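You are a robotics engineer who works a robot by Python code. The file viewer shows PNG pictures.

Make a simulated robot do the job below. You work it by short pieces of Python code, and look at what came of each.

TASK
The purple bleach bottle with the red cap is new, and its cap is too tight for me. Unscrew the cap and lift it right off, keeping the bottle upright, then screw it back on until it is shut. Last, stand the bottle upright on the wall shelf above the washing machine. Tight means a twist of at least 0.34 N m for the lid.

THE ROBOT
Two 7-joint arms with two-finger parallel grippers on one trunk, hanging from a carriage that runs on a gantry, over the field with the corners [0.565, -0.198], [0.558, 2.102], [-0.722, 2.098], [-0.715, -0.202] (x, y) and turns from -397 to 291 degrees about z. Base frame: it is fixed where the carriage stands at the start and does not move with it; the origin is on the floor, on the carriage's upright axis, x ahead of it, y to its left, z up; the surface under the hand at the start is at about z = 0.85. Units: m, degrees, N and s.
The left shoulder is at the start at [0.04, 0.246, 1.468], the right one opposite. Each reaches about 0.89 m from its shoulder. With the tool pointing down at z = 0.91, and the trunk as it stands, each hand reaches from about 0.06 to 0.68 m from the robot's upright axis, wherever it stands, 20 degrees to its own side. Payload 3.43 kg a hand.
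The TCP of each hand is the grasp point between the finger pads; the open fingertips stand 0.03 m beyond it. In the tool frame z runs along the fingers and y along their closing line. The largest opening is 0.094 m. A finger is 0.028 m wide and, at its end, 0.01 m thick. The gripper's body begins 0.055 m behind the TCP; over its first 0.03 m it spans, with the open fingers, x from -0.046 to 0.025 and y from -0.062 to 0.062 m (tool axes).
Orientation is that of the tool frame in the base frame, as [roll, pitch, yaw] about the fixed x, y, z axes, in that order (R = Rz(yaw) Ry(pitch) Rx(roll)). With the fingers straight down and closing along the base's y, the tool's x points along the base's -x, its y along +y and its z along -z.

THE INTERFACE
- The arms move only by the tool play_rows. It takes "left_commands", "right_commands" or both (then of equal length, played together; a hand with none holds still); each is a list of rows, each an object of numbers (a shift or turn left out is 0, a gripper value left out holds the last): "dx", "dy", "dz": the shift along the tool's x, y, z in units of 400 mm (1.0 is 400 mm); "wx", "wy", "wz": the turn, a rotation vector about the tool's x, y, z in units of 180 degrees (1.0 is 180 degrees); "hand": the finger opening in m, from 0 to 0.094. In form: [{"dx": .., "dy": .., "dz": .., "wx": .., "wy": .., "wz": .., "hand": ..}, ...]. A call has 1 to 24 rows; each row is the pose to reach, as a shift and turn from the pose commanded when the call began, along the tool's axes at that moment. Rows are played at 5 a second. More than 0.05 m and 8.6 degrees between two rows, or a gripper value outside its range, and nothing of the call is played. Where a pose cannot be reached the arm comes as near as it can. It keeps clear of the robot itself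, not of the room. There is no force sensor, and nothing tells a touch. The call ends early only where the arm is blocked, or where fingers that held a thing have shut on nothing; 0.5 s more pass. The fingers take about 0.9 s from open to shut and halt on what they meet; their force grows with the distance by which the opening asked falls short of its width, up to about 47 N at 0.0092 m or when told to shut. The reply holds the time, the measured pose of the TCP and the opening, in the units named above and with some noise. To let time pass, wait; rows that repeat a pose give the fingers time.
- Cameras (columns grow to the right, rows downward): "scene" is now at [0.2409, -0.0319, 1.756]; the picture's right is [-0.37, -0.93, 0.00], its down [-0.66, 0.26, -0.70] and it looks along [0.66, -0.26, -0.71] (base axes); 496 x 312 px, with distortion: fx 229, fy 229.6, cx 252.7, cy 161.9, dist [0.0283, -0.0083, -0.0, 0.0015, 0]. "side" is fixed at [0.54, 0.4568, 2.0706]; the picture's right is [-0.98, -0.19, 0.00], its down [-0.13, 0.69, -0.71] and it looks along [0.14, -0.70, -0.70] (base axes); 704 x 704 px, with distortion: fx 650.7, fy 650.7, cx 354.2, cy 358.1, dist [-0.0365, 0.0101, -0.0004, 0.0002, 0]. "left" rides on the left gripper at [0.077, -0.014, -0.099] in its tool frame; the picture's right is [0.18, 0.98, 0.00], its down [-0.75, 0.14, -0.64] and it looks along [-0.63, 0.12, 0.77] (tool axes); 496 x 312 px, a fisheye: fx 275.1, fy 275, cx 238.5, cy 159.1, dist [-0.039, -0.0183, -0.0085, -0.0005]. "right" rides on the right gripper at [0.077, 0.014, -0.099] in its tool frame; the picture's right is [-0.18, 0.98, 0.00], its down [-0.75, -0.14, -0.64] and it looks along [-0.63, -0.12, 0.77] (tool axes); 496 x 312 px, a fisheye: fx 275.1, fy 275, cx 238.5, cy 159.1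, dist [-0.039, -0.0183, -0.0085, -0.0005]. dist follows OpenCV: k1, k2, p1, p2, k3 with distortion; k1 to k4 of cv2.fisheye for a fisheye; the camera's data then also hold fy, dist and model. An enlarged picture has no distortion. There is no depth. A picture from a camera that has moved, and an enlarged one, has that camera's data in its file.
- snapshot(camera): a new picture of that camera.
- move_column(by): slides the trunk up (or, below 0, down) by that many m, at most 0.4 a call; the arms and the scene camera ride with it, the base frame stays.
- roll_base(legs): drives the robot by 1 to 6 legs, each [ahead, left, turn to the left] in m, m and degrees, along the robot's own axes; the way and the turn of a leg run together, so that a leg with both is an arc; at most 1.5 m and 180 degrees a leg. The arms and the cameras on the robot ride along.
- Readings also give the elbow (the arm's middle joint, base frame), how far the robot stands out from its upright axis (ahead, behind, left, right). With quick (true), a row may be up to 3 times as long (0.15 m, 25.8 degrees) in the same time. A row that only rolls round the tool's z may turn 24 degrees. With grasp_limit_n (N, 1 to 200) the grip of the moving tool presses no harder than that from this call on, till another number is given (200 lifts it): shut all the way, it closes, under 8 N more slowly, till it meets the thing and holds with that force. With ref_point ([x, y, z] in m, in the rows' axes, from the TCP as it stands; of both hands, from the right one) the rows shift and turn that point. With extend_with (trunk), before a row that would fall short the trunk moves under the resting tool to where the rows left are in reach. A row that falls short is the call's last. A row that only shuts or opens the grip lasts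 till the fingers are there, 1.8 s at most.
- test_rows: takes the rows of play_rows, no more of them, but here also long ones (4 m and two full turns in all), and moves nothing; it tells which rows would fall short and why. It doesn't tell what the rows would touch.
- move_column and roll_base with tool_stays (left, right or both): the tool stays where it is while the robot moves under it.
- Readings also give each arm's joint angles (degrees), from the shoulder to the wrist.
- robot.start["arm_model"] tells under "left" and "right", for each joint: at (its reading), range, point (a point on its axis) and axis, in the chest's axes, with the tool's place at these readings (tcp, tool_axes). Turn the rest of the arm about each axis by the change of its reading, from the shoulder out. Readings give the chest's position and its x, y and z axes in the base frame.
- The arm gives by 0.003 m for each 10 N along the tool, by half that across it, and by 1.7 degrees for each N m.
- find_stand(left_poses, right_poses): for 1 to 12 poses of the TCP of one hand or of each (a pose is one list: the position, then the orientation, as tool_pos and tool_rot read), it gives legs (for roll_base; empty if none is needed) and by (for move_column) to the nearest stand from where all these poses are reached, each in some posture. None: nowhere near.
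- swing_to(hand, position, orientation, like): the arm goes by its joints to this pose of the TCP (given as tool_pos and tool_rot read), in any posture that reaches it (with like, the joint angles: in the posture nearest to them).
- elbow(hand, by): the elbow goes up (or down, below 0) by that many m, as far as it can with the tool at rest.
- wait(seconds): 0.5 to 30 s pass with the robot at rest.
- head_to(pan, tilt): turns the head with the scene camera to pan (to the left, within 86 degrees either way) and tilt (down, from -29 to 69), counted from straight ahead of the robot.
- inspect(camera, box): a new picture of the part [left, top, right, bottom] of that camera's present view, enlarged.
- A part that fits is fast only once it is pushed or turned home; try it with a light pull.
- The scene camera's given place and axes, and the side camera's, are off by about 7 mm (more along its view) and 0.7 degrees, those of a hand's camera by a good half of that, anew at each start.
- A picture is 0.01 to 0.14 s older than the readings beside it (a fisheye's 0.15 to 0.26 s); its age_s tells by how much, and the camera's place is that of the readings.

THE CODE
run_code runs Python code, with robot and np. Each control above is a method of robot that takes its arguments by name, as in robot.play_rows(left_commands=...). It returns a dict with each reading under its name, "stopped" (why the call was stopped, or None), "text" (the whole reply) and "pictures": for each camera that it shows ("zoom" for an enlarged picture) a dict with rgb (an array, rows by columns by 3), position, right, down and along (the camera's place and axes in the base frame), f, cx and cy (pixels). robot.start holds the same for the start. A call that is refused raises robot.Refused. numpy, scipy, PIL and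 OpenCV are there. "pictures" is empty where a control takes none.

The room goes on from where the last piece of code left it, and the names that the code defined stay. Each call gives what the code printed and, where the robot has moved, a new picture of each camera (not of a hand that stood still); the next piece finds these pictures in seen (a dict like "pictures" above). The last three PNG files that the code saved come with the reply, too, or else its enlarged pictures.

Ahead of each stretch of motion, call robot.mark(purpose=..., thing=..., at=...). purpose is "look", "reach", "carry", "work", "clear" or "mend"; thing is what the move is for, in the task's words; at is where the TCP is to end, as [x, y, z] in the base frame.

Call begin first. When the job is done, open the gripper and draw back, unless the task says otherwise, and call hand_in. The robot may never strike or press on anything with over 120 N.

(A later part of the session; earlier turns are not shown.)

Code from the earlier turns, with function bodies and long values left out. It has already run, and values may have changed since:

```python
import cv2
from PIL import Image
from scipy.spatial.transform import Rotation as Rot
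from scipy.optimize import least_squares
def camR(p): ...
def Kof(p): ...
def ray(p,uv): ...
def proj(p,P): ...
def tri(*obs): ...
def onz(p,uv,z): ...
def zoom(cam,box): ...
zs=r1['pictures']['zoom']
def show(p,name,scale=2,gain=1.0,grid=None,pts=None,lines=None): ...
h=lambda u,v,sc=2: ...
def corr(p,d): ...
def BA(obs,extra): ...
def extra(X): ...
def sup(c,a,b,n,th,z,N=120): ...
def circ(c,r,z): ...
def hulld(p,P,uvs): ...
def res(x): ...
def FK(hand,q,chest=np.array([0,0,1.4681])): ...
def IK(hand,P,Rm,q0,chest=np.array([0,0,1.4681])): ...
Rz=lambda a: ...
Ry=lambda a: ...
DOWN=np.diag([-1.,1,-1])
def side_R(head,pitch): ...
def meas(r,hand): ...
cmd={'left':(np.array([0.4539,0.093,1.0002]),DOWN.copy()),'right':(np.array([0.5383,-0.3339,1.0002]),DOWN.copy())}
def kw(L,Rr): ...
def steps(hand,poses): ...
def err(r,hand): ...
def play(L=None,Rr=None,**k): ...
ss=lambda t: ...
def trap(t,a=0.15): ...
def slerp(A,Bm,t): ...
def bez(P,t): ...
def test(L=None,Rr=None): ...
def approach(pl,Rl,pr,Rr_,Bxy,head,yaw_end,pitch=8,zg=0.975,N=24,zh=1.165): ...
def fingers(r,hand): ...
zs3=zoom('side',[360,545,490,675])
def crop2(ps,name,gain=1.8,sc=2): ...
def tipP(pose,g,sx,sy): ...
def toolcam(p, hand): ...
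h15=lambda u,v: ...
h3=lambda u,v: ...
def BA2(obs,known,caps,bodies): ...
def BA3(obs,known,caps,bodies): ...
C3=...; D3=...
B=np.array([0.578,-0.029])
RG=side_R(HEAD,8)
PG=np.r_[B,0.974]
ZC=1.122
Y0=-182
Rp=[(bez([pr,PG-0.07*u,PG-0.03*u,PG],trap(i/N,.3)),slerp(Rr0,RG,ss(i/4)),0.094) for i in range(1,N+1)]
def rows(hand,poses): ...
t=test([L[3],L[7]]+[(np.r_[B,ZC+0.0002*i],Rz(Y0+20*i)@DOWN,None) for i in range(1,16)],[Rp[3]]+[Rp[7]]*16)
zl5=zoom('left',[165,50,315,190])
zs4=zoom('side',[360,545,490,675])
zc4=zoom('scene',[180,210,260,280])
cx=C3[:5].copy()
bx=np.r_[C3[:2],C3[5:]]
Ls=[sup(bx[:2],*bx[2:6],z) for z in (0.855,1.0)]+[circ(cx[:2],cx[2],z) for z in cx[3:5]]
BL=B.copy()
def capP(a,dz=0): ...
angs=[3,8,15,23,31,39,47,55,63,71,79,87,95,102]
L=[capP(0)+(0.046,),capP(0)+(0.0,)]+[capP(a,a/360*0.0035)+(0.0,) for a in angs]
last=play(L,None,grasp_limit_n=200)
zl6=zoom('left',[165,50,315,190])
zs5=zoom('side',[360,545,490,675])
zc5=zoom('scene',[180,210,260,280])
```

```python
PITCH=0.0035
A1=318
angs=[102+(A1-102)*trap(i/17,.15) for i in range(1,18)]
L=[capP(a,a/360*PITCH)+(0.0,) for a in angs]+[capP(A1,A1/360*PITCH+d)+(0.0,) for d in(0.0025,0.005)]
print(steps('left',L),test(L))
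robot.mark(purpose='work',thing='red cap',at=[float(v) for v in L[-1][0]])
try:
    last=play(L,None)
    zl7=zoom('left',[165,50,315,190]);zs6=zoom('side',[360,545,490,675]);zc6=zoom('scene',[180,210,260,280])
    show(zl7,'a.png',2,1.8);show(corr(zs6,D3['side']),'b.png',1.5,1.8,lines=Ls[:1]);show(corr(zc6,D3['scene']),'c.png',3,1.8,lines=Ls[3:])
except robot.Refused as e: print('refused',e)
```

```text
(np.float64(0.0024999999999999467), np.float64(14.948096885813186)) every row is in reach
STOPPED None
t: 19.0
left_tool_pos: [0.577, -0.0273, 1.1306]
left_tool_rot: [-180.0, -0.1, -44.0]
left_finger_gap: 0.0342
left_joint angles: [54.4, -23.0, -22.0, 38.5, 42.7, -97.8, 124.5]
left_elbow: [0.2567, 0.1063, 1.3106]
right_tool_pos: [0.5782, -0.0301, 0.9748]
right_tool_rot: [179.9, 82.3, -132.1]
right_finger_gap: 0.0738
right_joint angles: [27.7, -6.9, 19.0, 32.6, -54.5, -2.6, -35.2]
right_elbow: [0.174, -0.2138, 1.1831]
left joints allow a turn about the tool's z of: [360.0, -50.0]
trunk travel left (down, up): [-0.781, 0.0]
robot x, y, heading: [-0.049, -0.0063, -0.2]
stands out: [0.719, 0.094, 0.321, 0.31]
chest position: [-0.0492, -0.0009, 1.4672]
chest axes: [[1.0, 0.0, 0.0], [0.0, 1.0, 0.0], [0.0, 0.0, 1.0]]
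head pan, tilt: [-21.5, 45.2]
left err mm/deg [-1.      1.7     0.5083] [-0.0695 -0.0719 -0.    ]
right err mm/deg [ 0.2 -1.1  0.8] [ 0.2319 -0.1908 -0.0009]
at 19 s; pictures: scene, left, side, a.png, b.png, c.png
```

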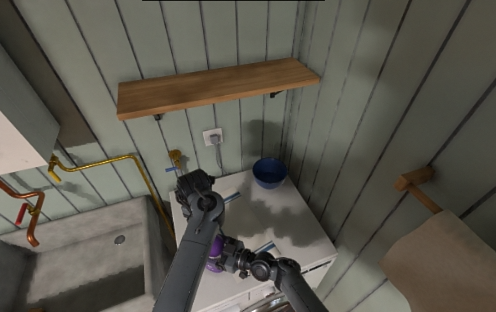

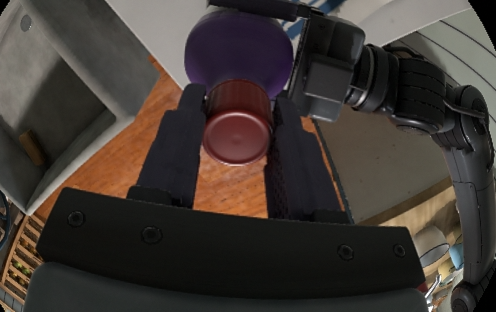

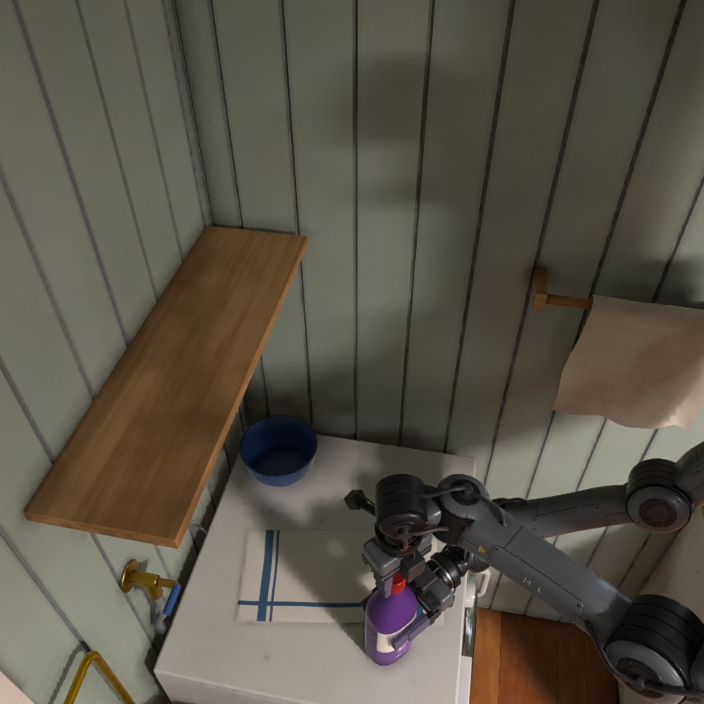

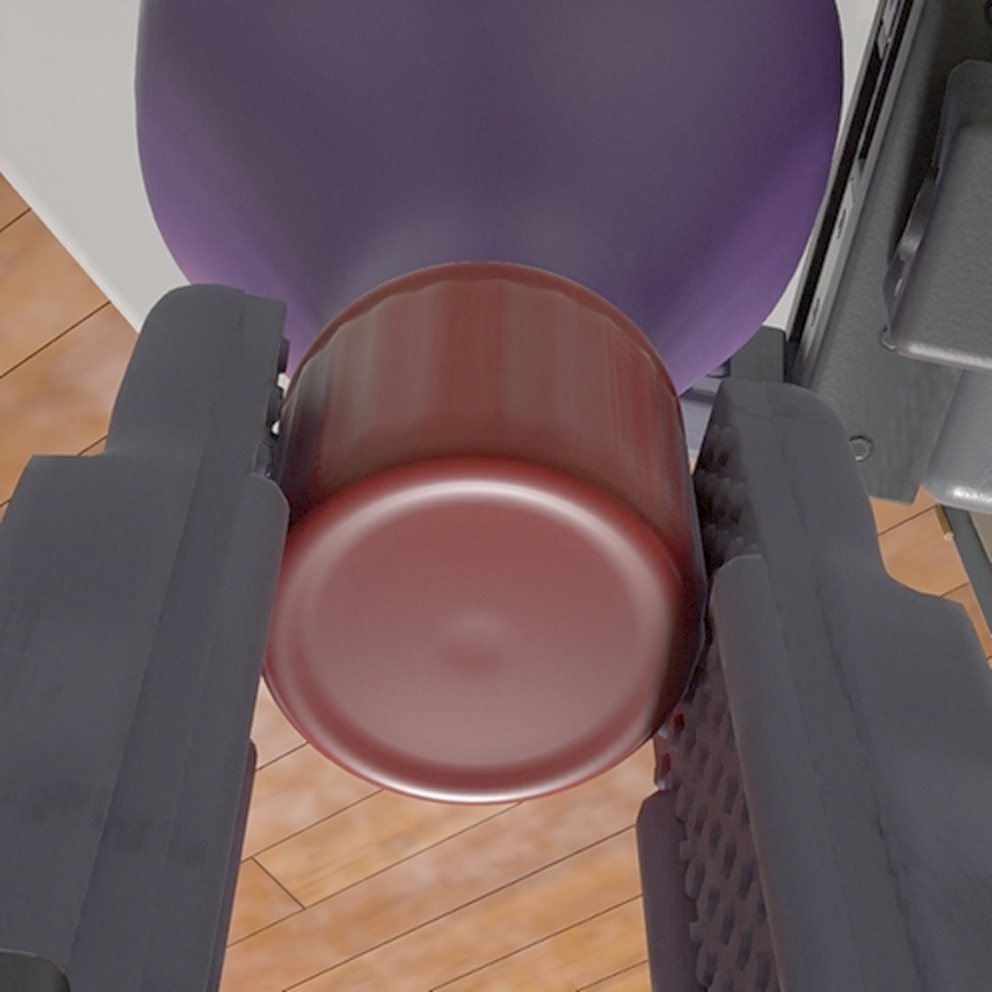

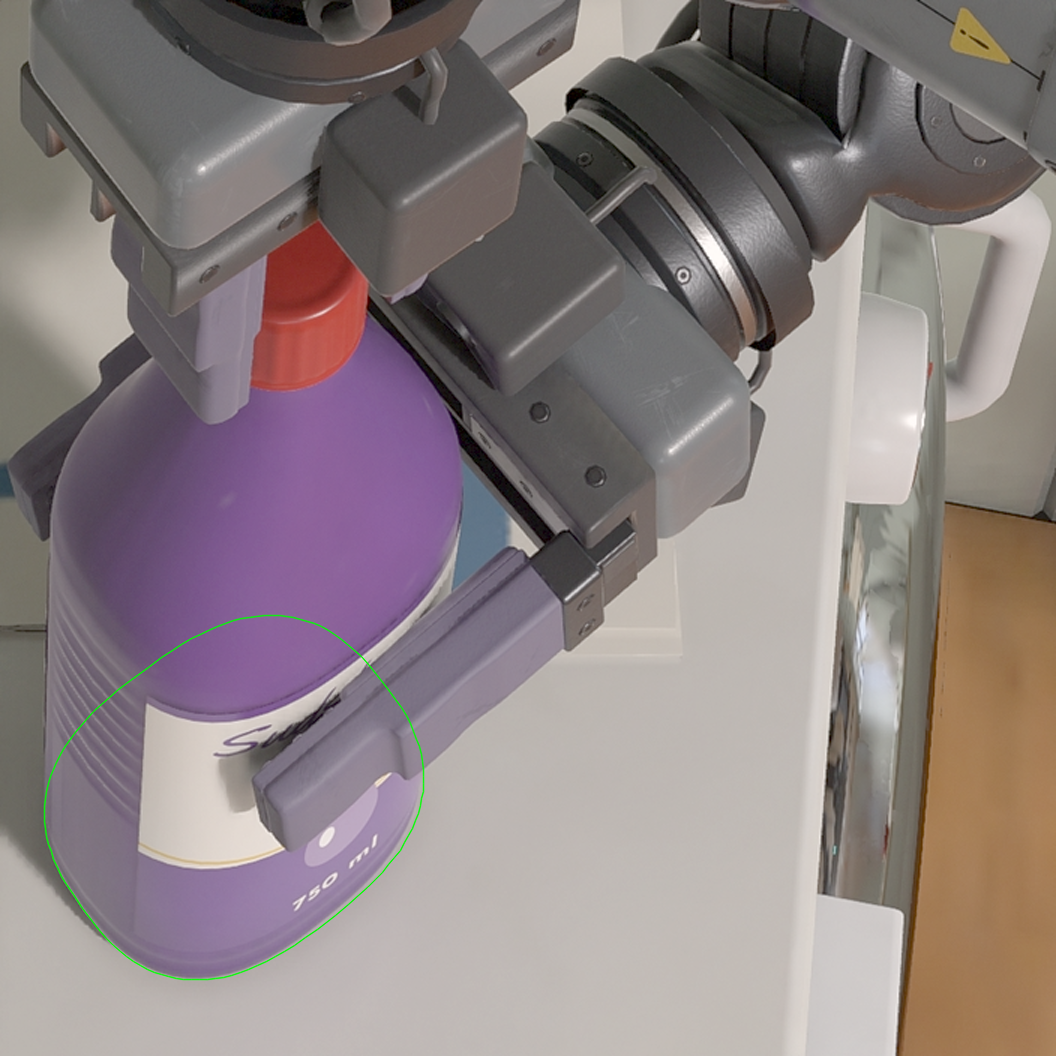

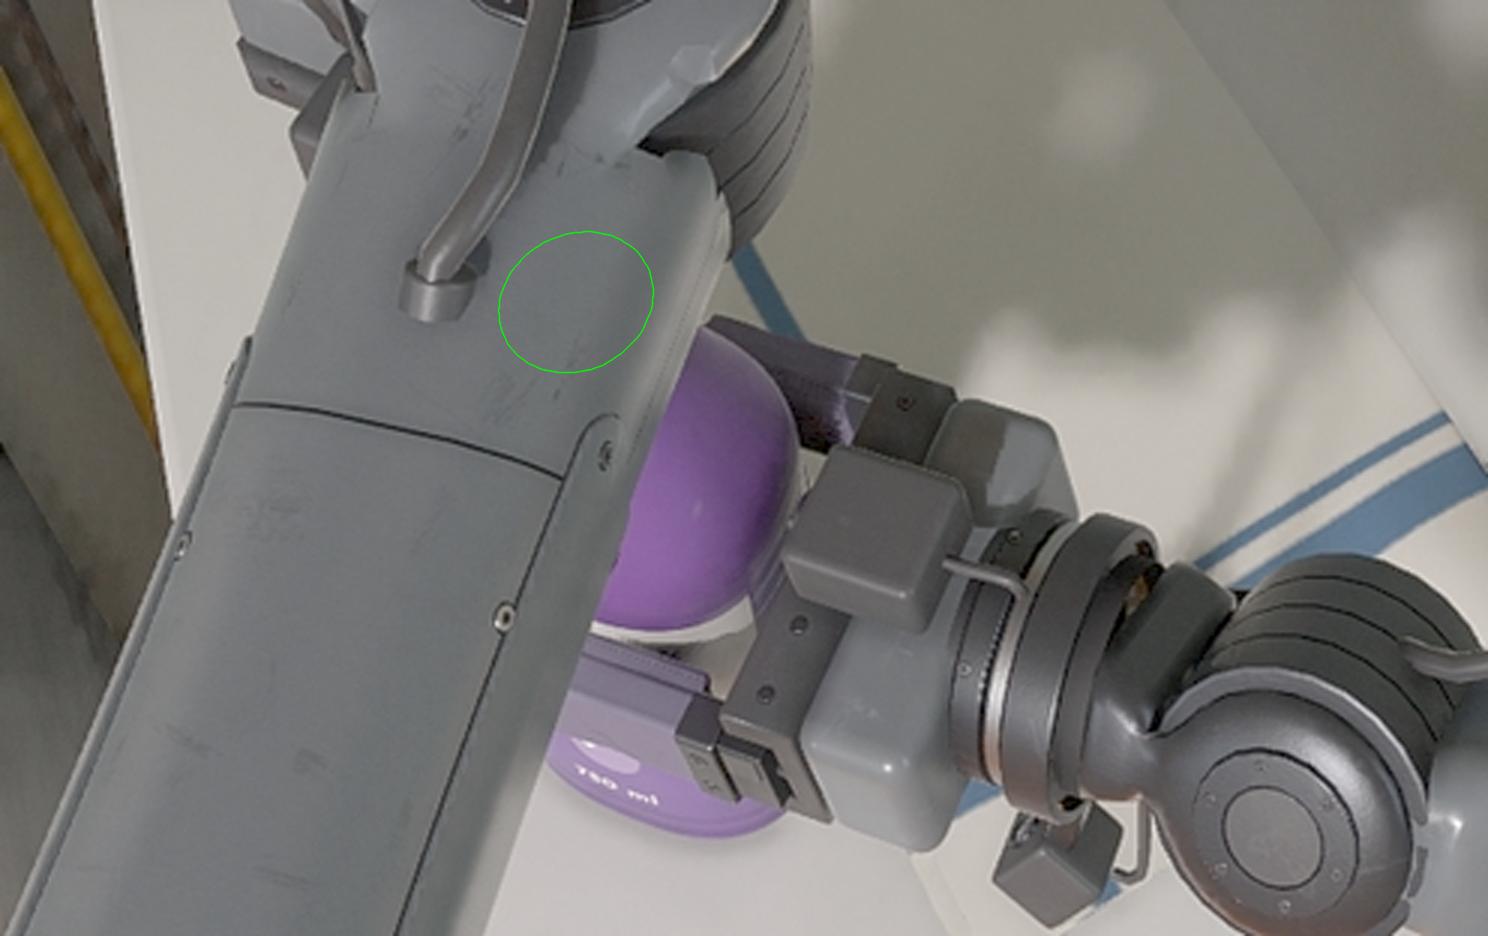

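```python
z0=cmd['left'][0][2]-ZC
L=[capP(A1,z0+(0.07-z0)*trap(i/7,.3))+(0.0,) for i in range(1,8)]
t=test(L);print(t)
if t.startswith('every'):
    robot.mark(purpose='carry',thing='red cap',at=[float(v) for v in L[-1][0]])
    last=play(L,None)
    zl8=zoom('left',[150,0,330,180]);zs7=zoom('side',[345,520,465,640]);zc7=zoom('scene',[170,195,260,280])
    show(zl8,'a.png',2,1.8);show(zs7,'b.png',1.5,1.8);show(zc7,'c.png',3,1.8)
```

```text
every row is in reach
STOPPED None
t: 20.8
left_tool_pos: [0.5782, -0.0271, 1.1933]
left_tool_rot: [-180.0, -0.1, -44.1]
left_finger_gap: 0.0342
left_joint angles: [58.0, -21.1, -27.6, 43.3, 46.1, -108.1, 123.3]
left_elbow: [0.2705, 0.1098, 1.3271]
right_tool_pos: [0.5782, -0.0301, 0.9748]
right_tool_rot: [179.9, 82.3, -132.1]
right_finger_gap: 0.0738
right_joint angles: [27.7, -6.9, 19.0, 32.6, -54.5, -2.6, -35.2]
right_elbow: [0.174, -0.2138, 1.1831]
left joints allow a turn about the tool's z of: [150.0, -60.0]
trunk travel left (down, up): [-0.781, 0.0]
robot x, y, heading: [-0.049, -0.0063, -0.2]
stands out: [0.719, 0.094, 0.32, 0.31]
chest position: [-0.0492, -0.0009, 1.4672]
chest axes: [[1.0, 0.0, 0.0], [0.0, 1.0, 0.0], [0.0, 0.0, 1.0]]
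head pan, tilt: [-21.5, 45.2]
left err mm/deg [0.2 1.9 1.3] [-0.0695 -0.0719 -0.1   ]
right err mm/deg [ 0.2 -1.1  0.8] [ 0.2319 -0.1908 -0.0009]
at 21 s; pictures: scene, left, side, a.png, b.png, c.png
```

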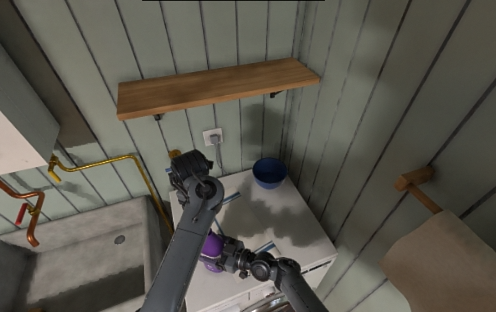

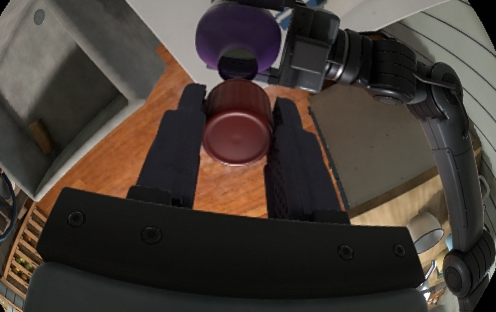

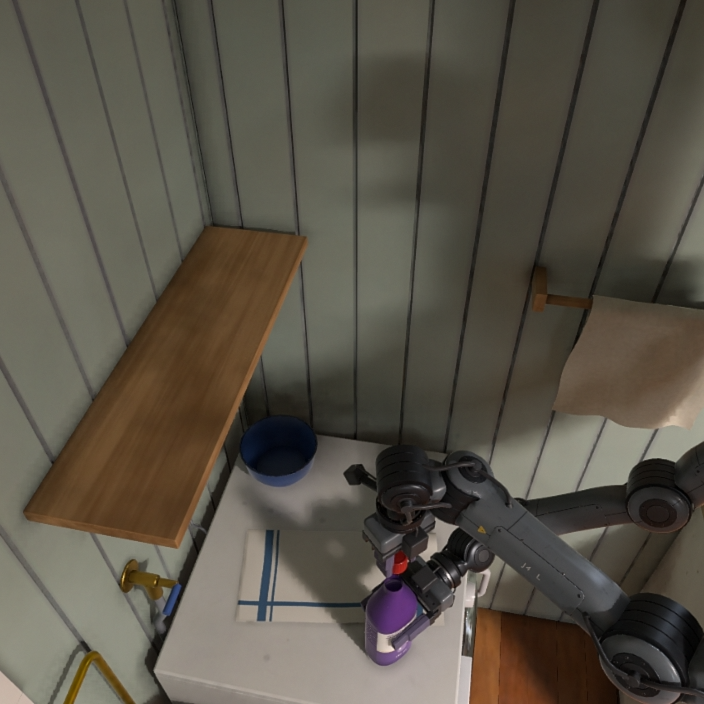

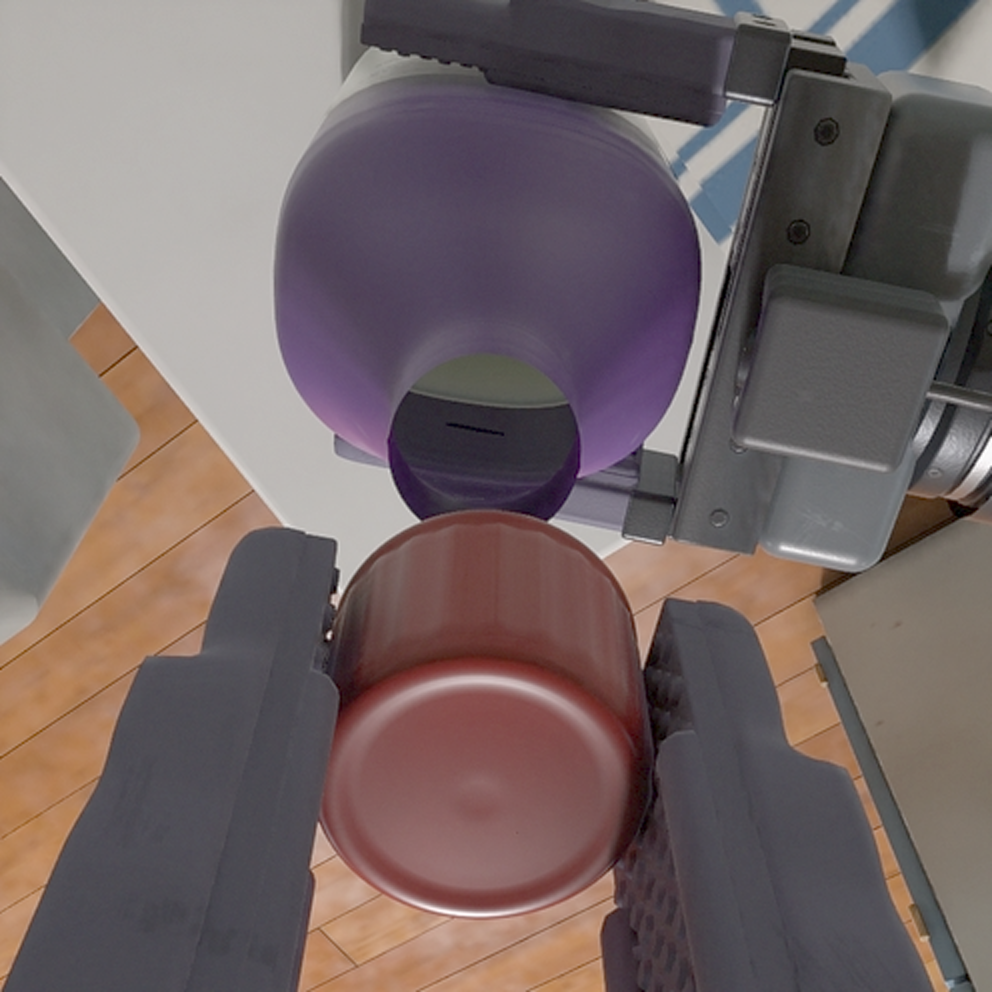

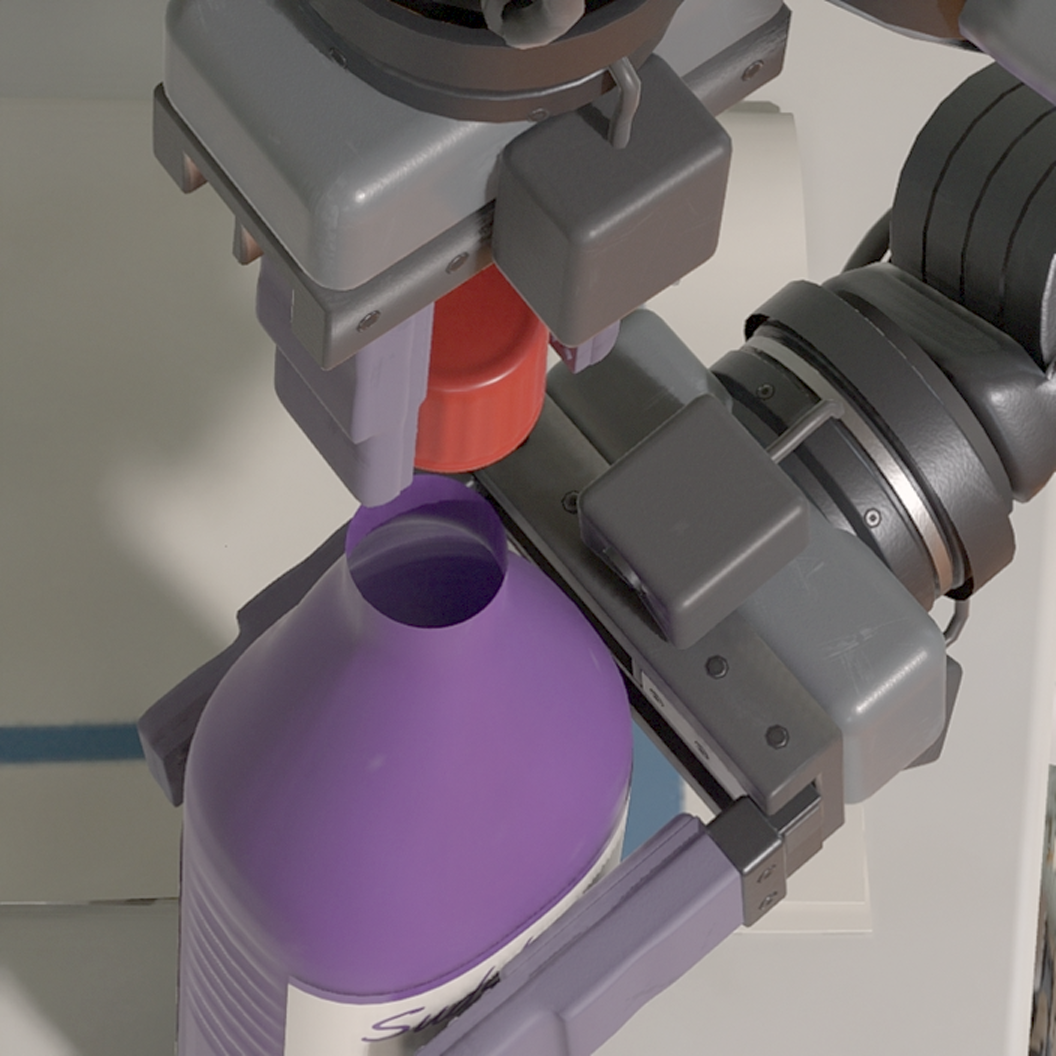

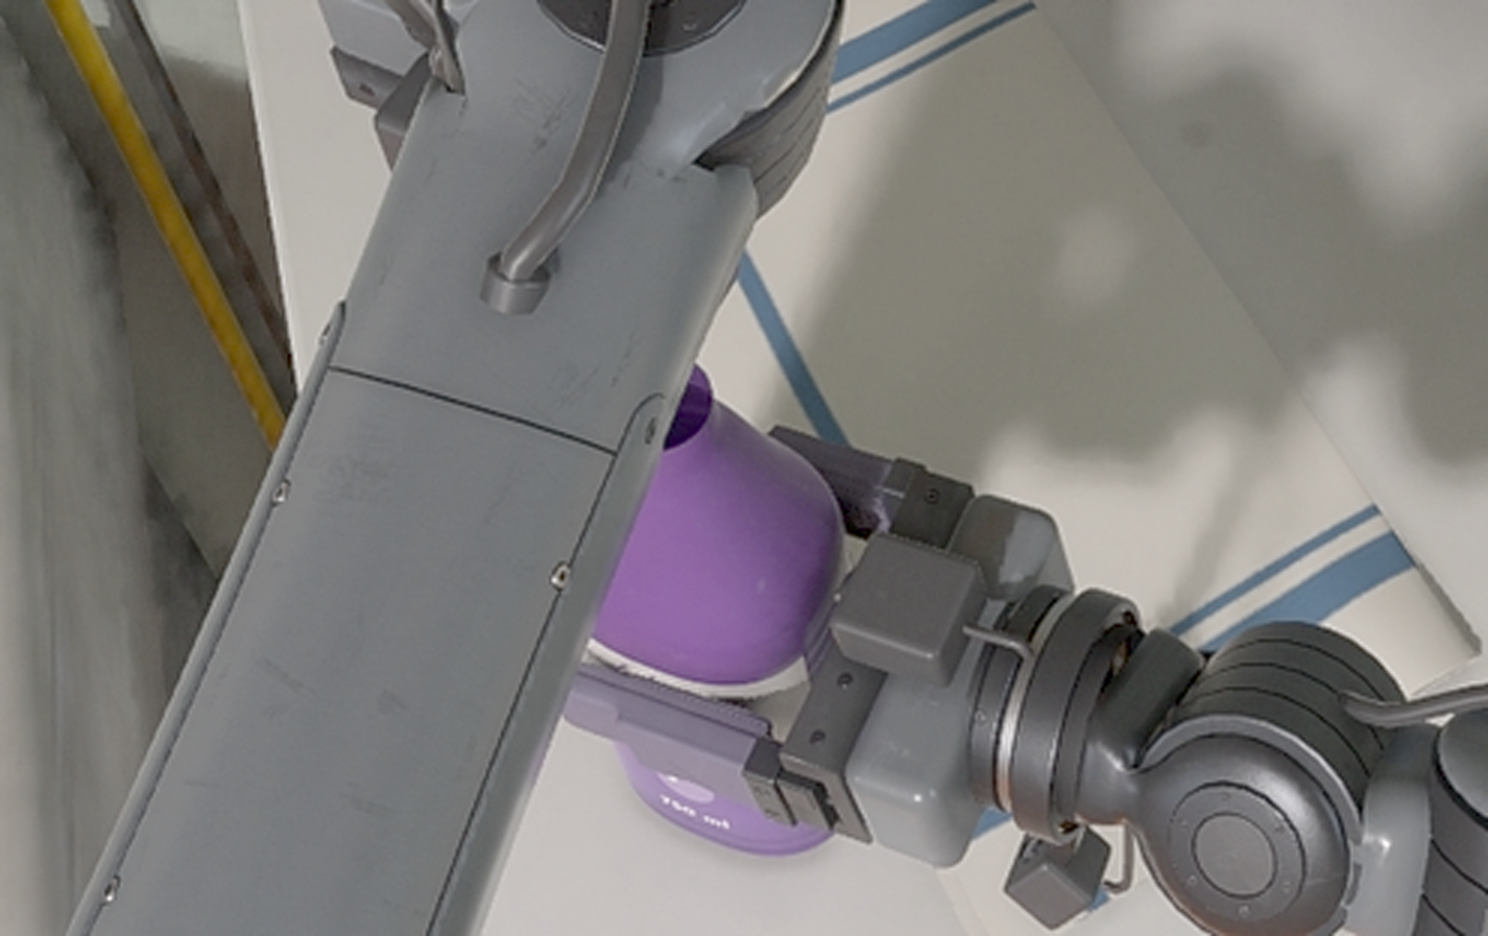

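```python
pL=corr(zl8,D3['left']);pS=corr(zs7,D3['side'])
nk_l=[h(u_,v) for u_,v in [(487,353),(440,365),(403,398),(388,448),(398,492),(418,518),(550,518),(574,484),(581,445),(568,400),(535,366)]]
nk_s=[h15(u_,v) for u_,v in [(346,550),(356,588),(385,617),(428,628),(470,617),(498,588),(507,550),(497,512),(470,486),(430,474)]]
o=least_squares(lambda x:np.r_[hulld(pL,circ(x[:2],x[2],x[3]),nk_l),hulld(pS,circ(x[:2],x[2],x[3]),nk_s)],[.578,-.029,.015,1.09],diff_step=1e-4);print('neck',o.x,o.fun)
cl=[h(u_,v) for u_,v in [(490,509),(420,523),(365,565),(336,620),(322,820),(350,868),(410,907),(480,917),(560,901),(620,855),(648,790),(635,610),(600,555),(550,522)]]
cs=[h15(u_,v) for u_,v in [(420,468),(455,472),(500,459),(532,430),(545,390),(548,340),(440,298),(485,270)]]
def res(x):
    P=np.r_[circ(x[:2],cx[2]-0.001,x[2]+0.0273),circ(x[:2],cx[2],x[2]+0.0253),circ(x[:2],cx[2],x[2])]
    return np.r_[hulld(pL,P,cl),hulld(pS,P,cs[:6])]
o=least_squares(res,[.578,-.029,1.157],diff_step=1e-4);print('cap',o.x,o.fun)
```

```text
neck [ 0.5776 -0.0295  0.015   1.0935] [-1.1391 -2.4539 -2.0764 -1.187   0.041   0.6211  2.3425  2.4938  2.1484  1.3689  0.5212  1.2685  2.3403  2.2841  0.5984 -0.9357 -2.3885 -2.667  -0.9261
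 -0.6905 -0.6489]
cap [ 0.5772 -0.0298  1.1577] [ 0.7189 -0.4754 -1.8827 -1.294  -1.2455  1.7535  2.2744  0.8141  0.8159  0.1697 -2.5307  3.1741  1.9425  1.2704  1.8024  1.5784  0.6733  0.0321 -1.5133
 -3.1483]
at 21 s; pictures: none, as the robot has not moved
```

```python
L1=[capP(A1,z)+(0.0,) for z in(0.064,0.052,0.038,0.025,0.015,0.009,0.005,0.002,0.0008)]
A2=38
angs=[A1+(A2-A1)*trap(i/23,.15) for i in range(1,24)]
L2=[capP(a,-0.0004+0.0012*(a-A2)/(A1-A2))+(0.0,) for a in angs]
t=test(L1[2::3]+L2[::2]+[capP(a)+(0.0,) for a in(20,0,-20,-40)]);print(t)
if t.startswith('every'):
    robot.mark(purpose='carry',thing='red cap',at=[float(v) for v in L1[-1][0]])
    last=play(L1,None)
    e=err(last,'left')
    if last['stopped'] is None and e[0][2]<5 and np.abs(e[1]).max()<1.5:
        robot.mark(purpose='work',thing='red cap',at=[float(v) for v in L2[-1][0]])
        last=play(L2,None,grasp_limit_n=22)
    zl9=zoom('left',[165,50,315,190]);zs8=zoom('side',[360,545,490,675]);zc8=zoom('scene',[180,210,260,280])
    show(zl9,'a.png',2,1.8);show(corr(zs8,D3['side']),'b.png',1.5,1.8,lines=Ls[:1]);show(corr(zc8,D3['scene']),'c.png',3,1.8,lines=Ls[3:])
```

```text
every row is in reach
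STOPPED None
t: 22.7
left_tool_pos: [0.5772, -0.0289, 1.1259]
left_tool_rot: [-179.5, 0.1, -44.1]
left_finger_gap: 0.0342
left_joint angles: [54.9, -23.6, -21.3, 36.5, 43.0, -96.3, 124.1]
left_elbow: [0.2537, 0.101, 1.3146]
right_tool_pos: [0.5784, -0.0303, 0.9749]
right_tool_rot: [179.7, 82.1, -132.3]
right_finger_gap: 0.0738
right_joint angles: [27.7, -6.9, 19.0, 32.5, -54.5, -2.6, -35.2]
right_elbow: [0.174, -0.2138, 1.1831]
left joints allow a turn about the tool's z of: [360.0, 0.0]
trunk travel left (down, up): [-0.781, 0.0]
robot x, y, heading: [-0.049, -0.0063, -0.2]
stands out: [0.72, 0.094, 0.322, 0.31]
chest position: [-0.049, -0.001, 1.4673]
chest axes: [[1.0, 0.0, 0.0003], [0.0, 1.0, -0.0001], [-0.0003, 0.0001, 1.0]]
head pan, tilt: [-21.5, 45.2]
left err mm/deg [-0.8  0.1  3.1] [ 0.4289 -0.2758 -0.1004]
right err mm/deg [ 0.4 -1.3  0.9] [ 0.102  -0.0363 -0.0029]
STOPPED None
t: 27.9
left_tool_pos: [0.5795, -0.0279, 1.1215]
left_tool_rot: [179.7, -0.2, 37.3]
left_finger_gap: 0.0348
left_joint angles: [69.0, -16.7, -15.9, 15.3, -59.7, -79.6, -62.2]
left_elbow: [0.2984, 0.1403, 1.3804]
right_tool_pos: [0.5786, -0.0303, 0.9749]
right_tool_rot: [-179.1, 82.4, -132.5]
right_finger_gap: 0.0738
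right_joint angles: [26.5, -7.8, 19.6, 34.5, -53.4, -2.7, -35.3]
right_elbow: [0.1693, -0.2095, 1.1777]
left joints allow a turn about the tool's z of: [110.0, -280.0]
trunk travel left (down, up): [-0.781, 0.0]
robot x, y, heading: [-0.049, -0.0063, -0.2]
stands out: [0.705, 0.094, 0.318, 0.311]
chest position: [-0.0508, -0.0004, 1.4675]
chest axes: [[1.0, 0.0, 0.0002], [0.0, 1.0, 0.0], [-0.0002, 0.0, 1.0]]
head pan, tilt: [-21.5, 45.2]
left err mm/deg [ 1.5  1.1 -0.1] [-0.1213 -0.3395  1.2995]
right err mm/deg [ 0.6 -1.3  0.9] [ 0.214  -0.3594 -1.3917]
at 28 s; pictures: scene, left, side, a.png, b.png, c.png
```

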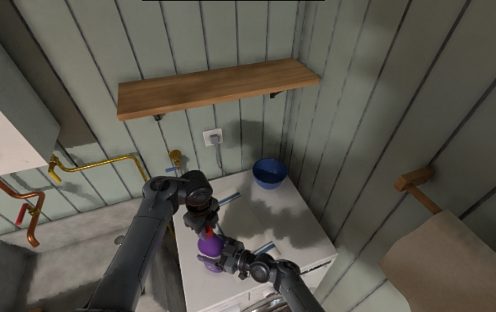

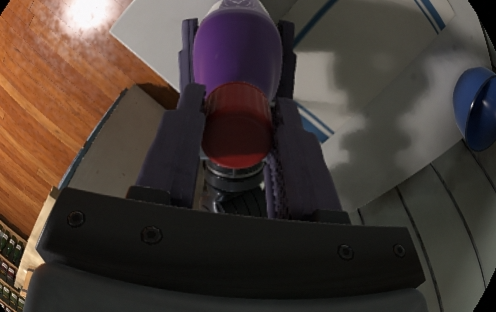

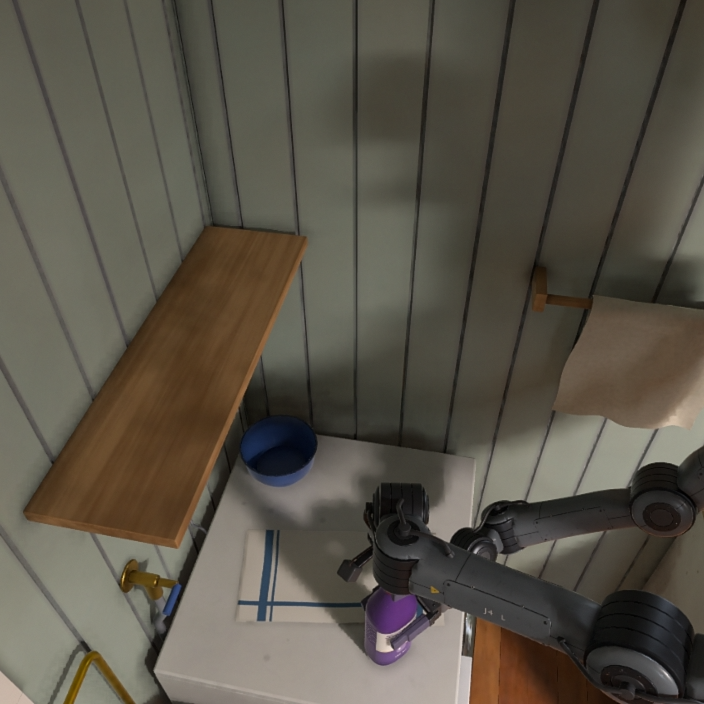

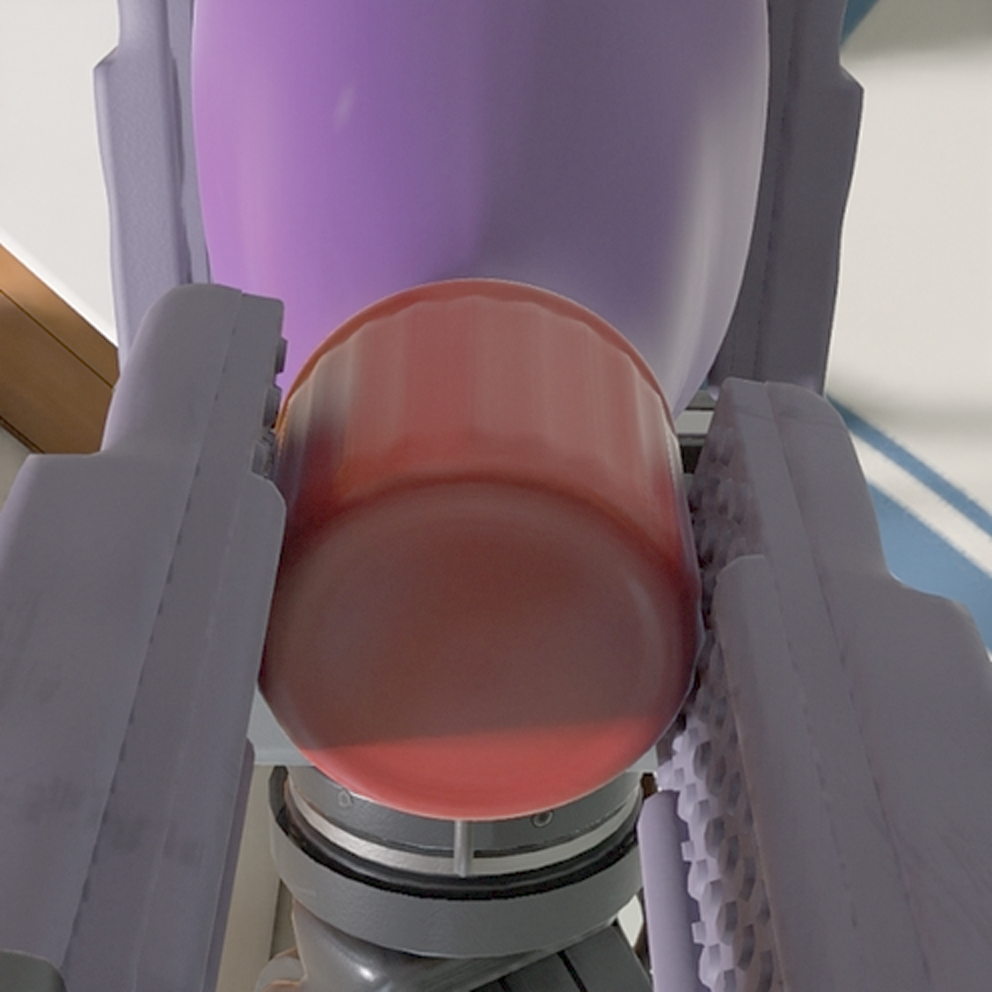

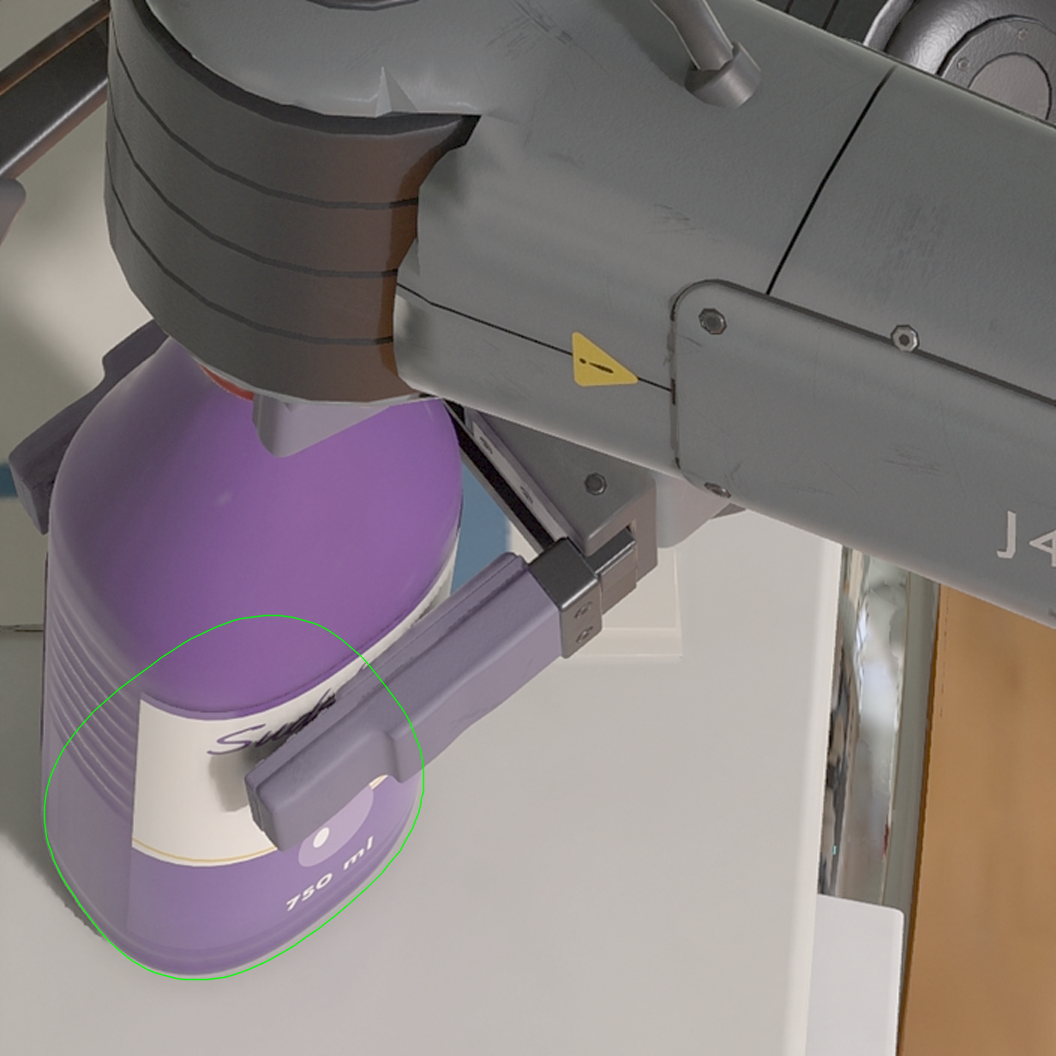

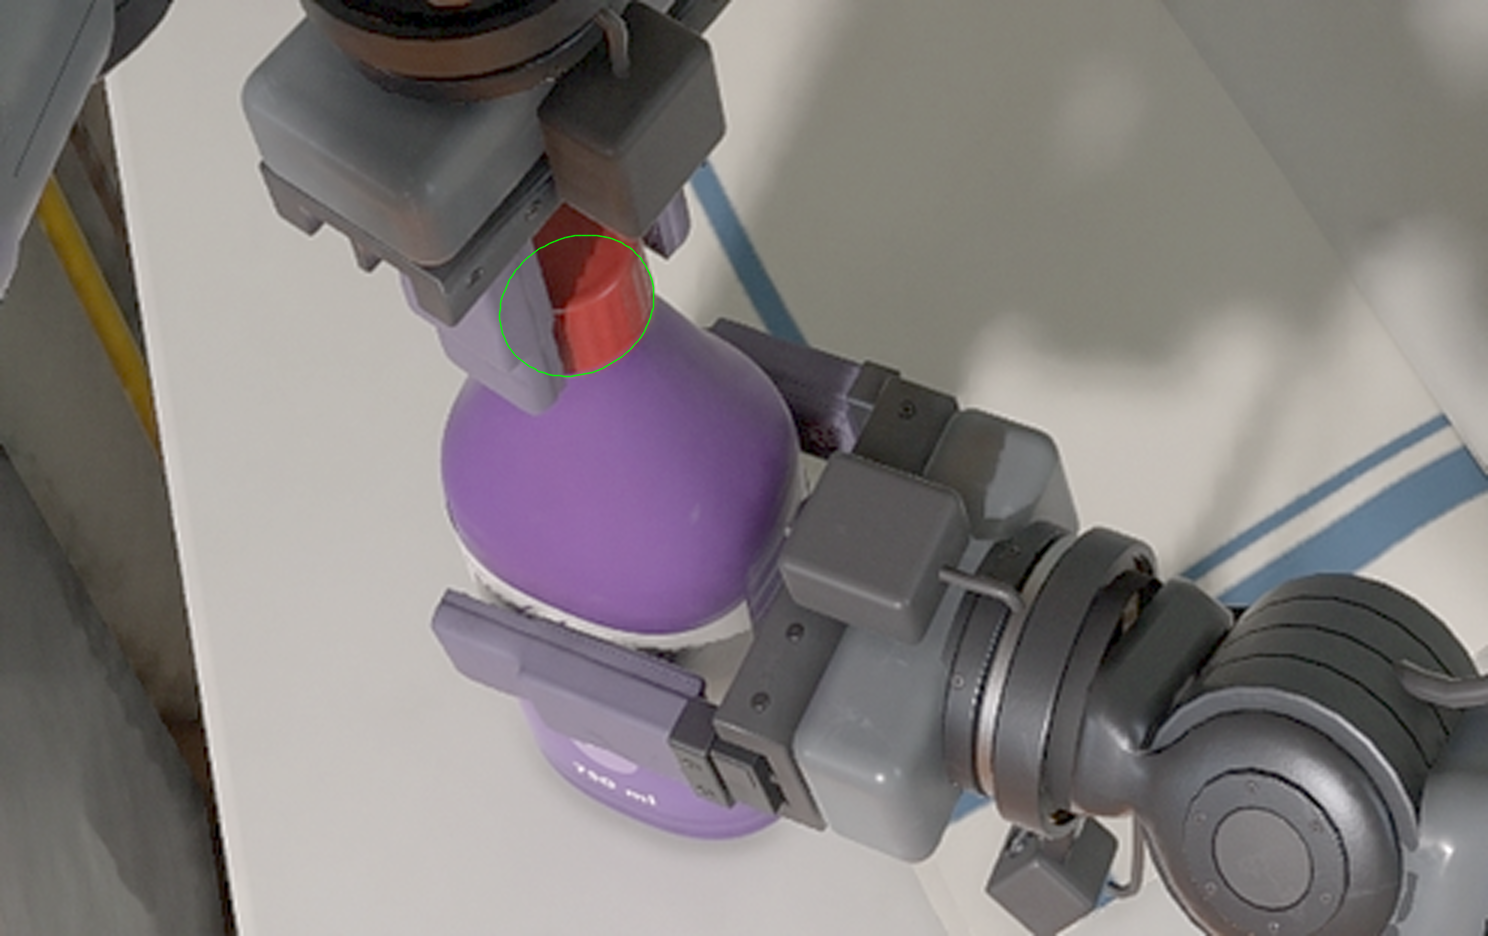

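```python
def cropcmp(ps,box,sc,name,gain=1.8):
    ims=[]
    for p in ps:
        im=np.clip(255*(p['rgb'][box[1]:box[3],box[0]:box[2]]/255.)**(1/gain),0,255).astype(np.uint8)
        im=cv2.resize(im,None,fx=sc,fy=sc,interpolation=cv2.INTER_CUBIC)
        im[::50,::2]=(0,255,0);im[::2,::50]=(0,255,0);ims.append(im)
    Image.fromarray(np.hstack(ims)).save(name)
cropcmp([zs3,zs5,zs8],[115,215,195,285],6,'a.png')
cropcmp([zc4,zc8],[160,70,230,135],10,'b.png')
def lowedge(p,cols,r0,r1):
    im=p['rgb'].astype(float);f=(im[...,0]-im[...,2])/(im.sum(2)+1)
    return [ (int(np.max(np.nonzero(f[r0:r1,c]>0.12)[0]))+r0 if (f[r0:r1,c]>0.12).any() else None) for c in cols]
for p in(zs3,zs5,zs6,zs8):print(lowedge(p,range(140,170,4),215,285))
for p in(zc4,zc8):print(lowedge(p,range(190,218,3),70,135))
```

```text
[251, 255, 258, 260, 263, 264, 266, 267]
[249, 253, 257, 260, 262, 264, 266, 268]
[None, None, None, None, None, None, None, 258]
[251, 255, 258, 260, 262, 264, 265, 266]
[124, 124, 123, 122, 121, 119, 117, 114, 110, 101]
[124, 124, 123, 122, 121, 119, 117, 115, 111, 103]
at 28 s; pictures: a.png, b.png
```

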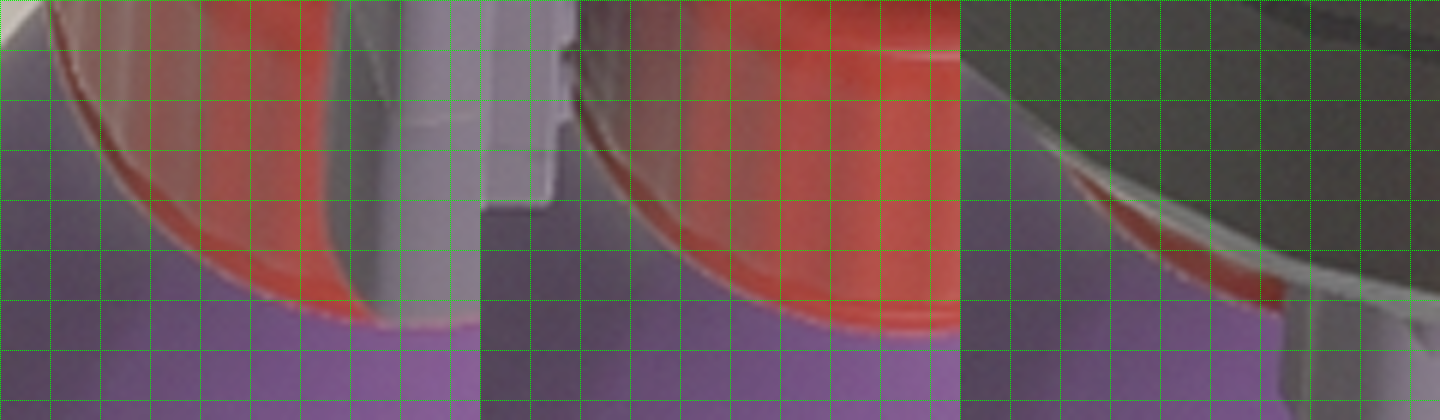

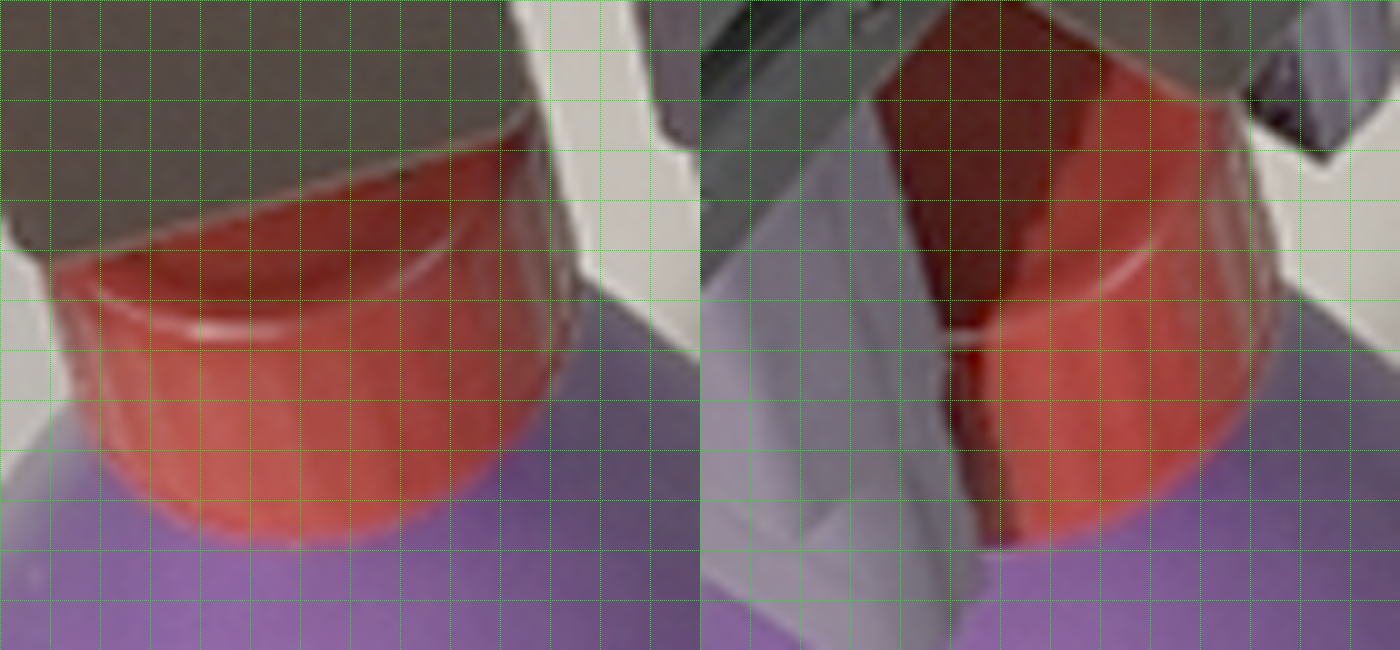

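```python
pl,Rl=cmd['left']
d=np.array([0.9,-0.43,0]);d/=np.linalg.norm(d);ax=np.cross(d,[0,0,1])
E=np.array([0.43,0.20,1.13]);N=12
L=[(pl,Rl,0.066)]
for i in range(1,N+1):
    t=i/N;m=ss((t-0.15)/0.85)
    P=pl+(E-pl)*m;P[2]=pl[2]+0.045*ss(t/0.28)+(E[2]-pl[2]-0.045)*ss((t-0.45)/0.55)
    L.append((P,Rot.from_rotvec(ax*np.radians(24*m)).as_matrix()@Rz(30*m)@Rl,0.066))
t=test(L);print(t,steps('left',L))
if t.startswith('every'):
    robot.mark(purpose='clear',thing='red cap',at=[float(v) for v in E])
    last=play(L,None)
    zs9=zoom('side',[330,550,450,670]);zc9=zoom('scene',[180,210,260,280])
    for p in(zs,zs9):print(lowedge(p,range(320,430,10),180,280))
    cropcmp([zs,zs9],[280,80,470,290],3,'a.png');show(zc9,'b.png',2,1.6)
```

```text
every row is in reach (np.float64(0.040058123904178254), np.float64(5.59642971317106))
STOPPED None
t: 32.6
left_tool_pos: [0.4291, 0.2015, 1.1298]
left_tool_rot: [156.0, 0.4, 65.8]
left_finger_gap: 0.0654
left_joint angles: [3.6, -8.1, 0.0, 119.9, 10.9, -102.0, -125.5]
left_elbow: [0.0401, 0.197, 1.1358]
right_tool_pos: [0.578, -0.0303, 0.9748]
right_tool_rot: [179.8, 82.2, -132.1]
right_finger_gap: 0.0738
right_joint angles: [27.9, -6.8, 18.9, 32.0, -54.5, -2.4, -35.4]
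right_elbow: [0.1723, -0.2166, 1.1857]
left joints allow a turn about the tool's z of: [20.0, -90.0]
trunk travel left (down, up): [-0.781, 0.0]
robot x, y, heading: [-0.049, -0.0063, -0.2]
stands out: [0.684, 0.094, 0.322, 0.31]
chest position: [-0.051, -0.0004, 1.4674]
chest axes: [[1.0, 0.0, 0.0], [0.0, 1.0, 0.0], [0.0, 0.0, 1.0]]
head pan, tilt: [-21.5, 45.2]
left err mm/deg [-0.9  1.5 -0.2] [ 0.2024 -0.0992 -0.0671]
right err mm/deg [ 0.  -1.3  0.8] [ 0.1669 -0.1135  0.0981]
[236, 247, 253, 259, 262, 263, 264, 262, 272, 252, 244]
[236, 246, 254, 259, 262, 263, 264, 262, 259, 253, 244]
at 33 s; pictures: scene, left, side, a.png, b.png
```

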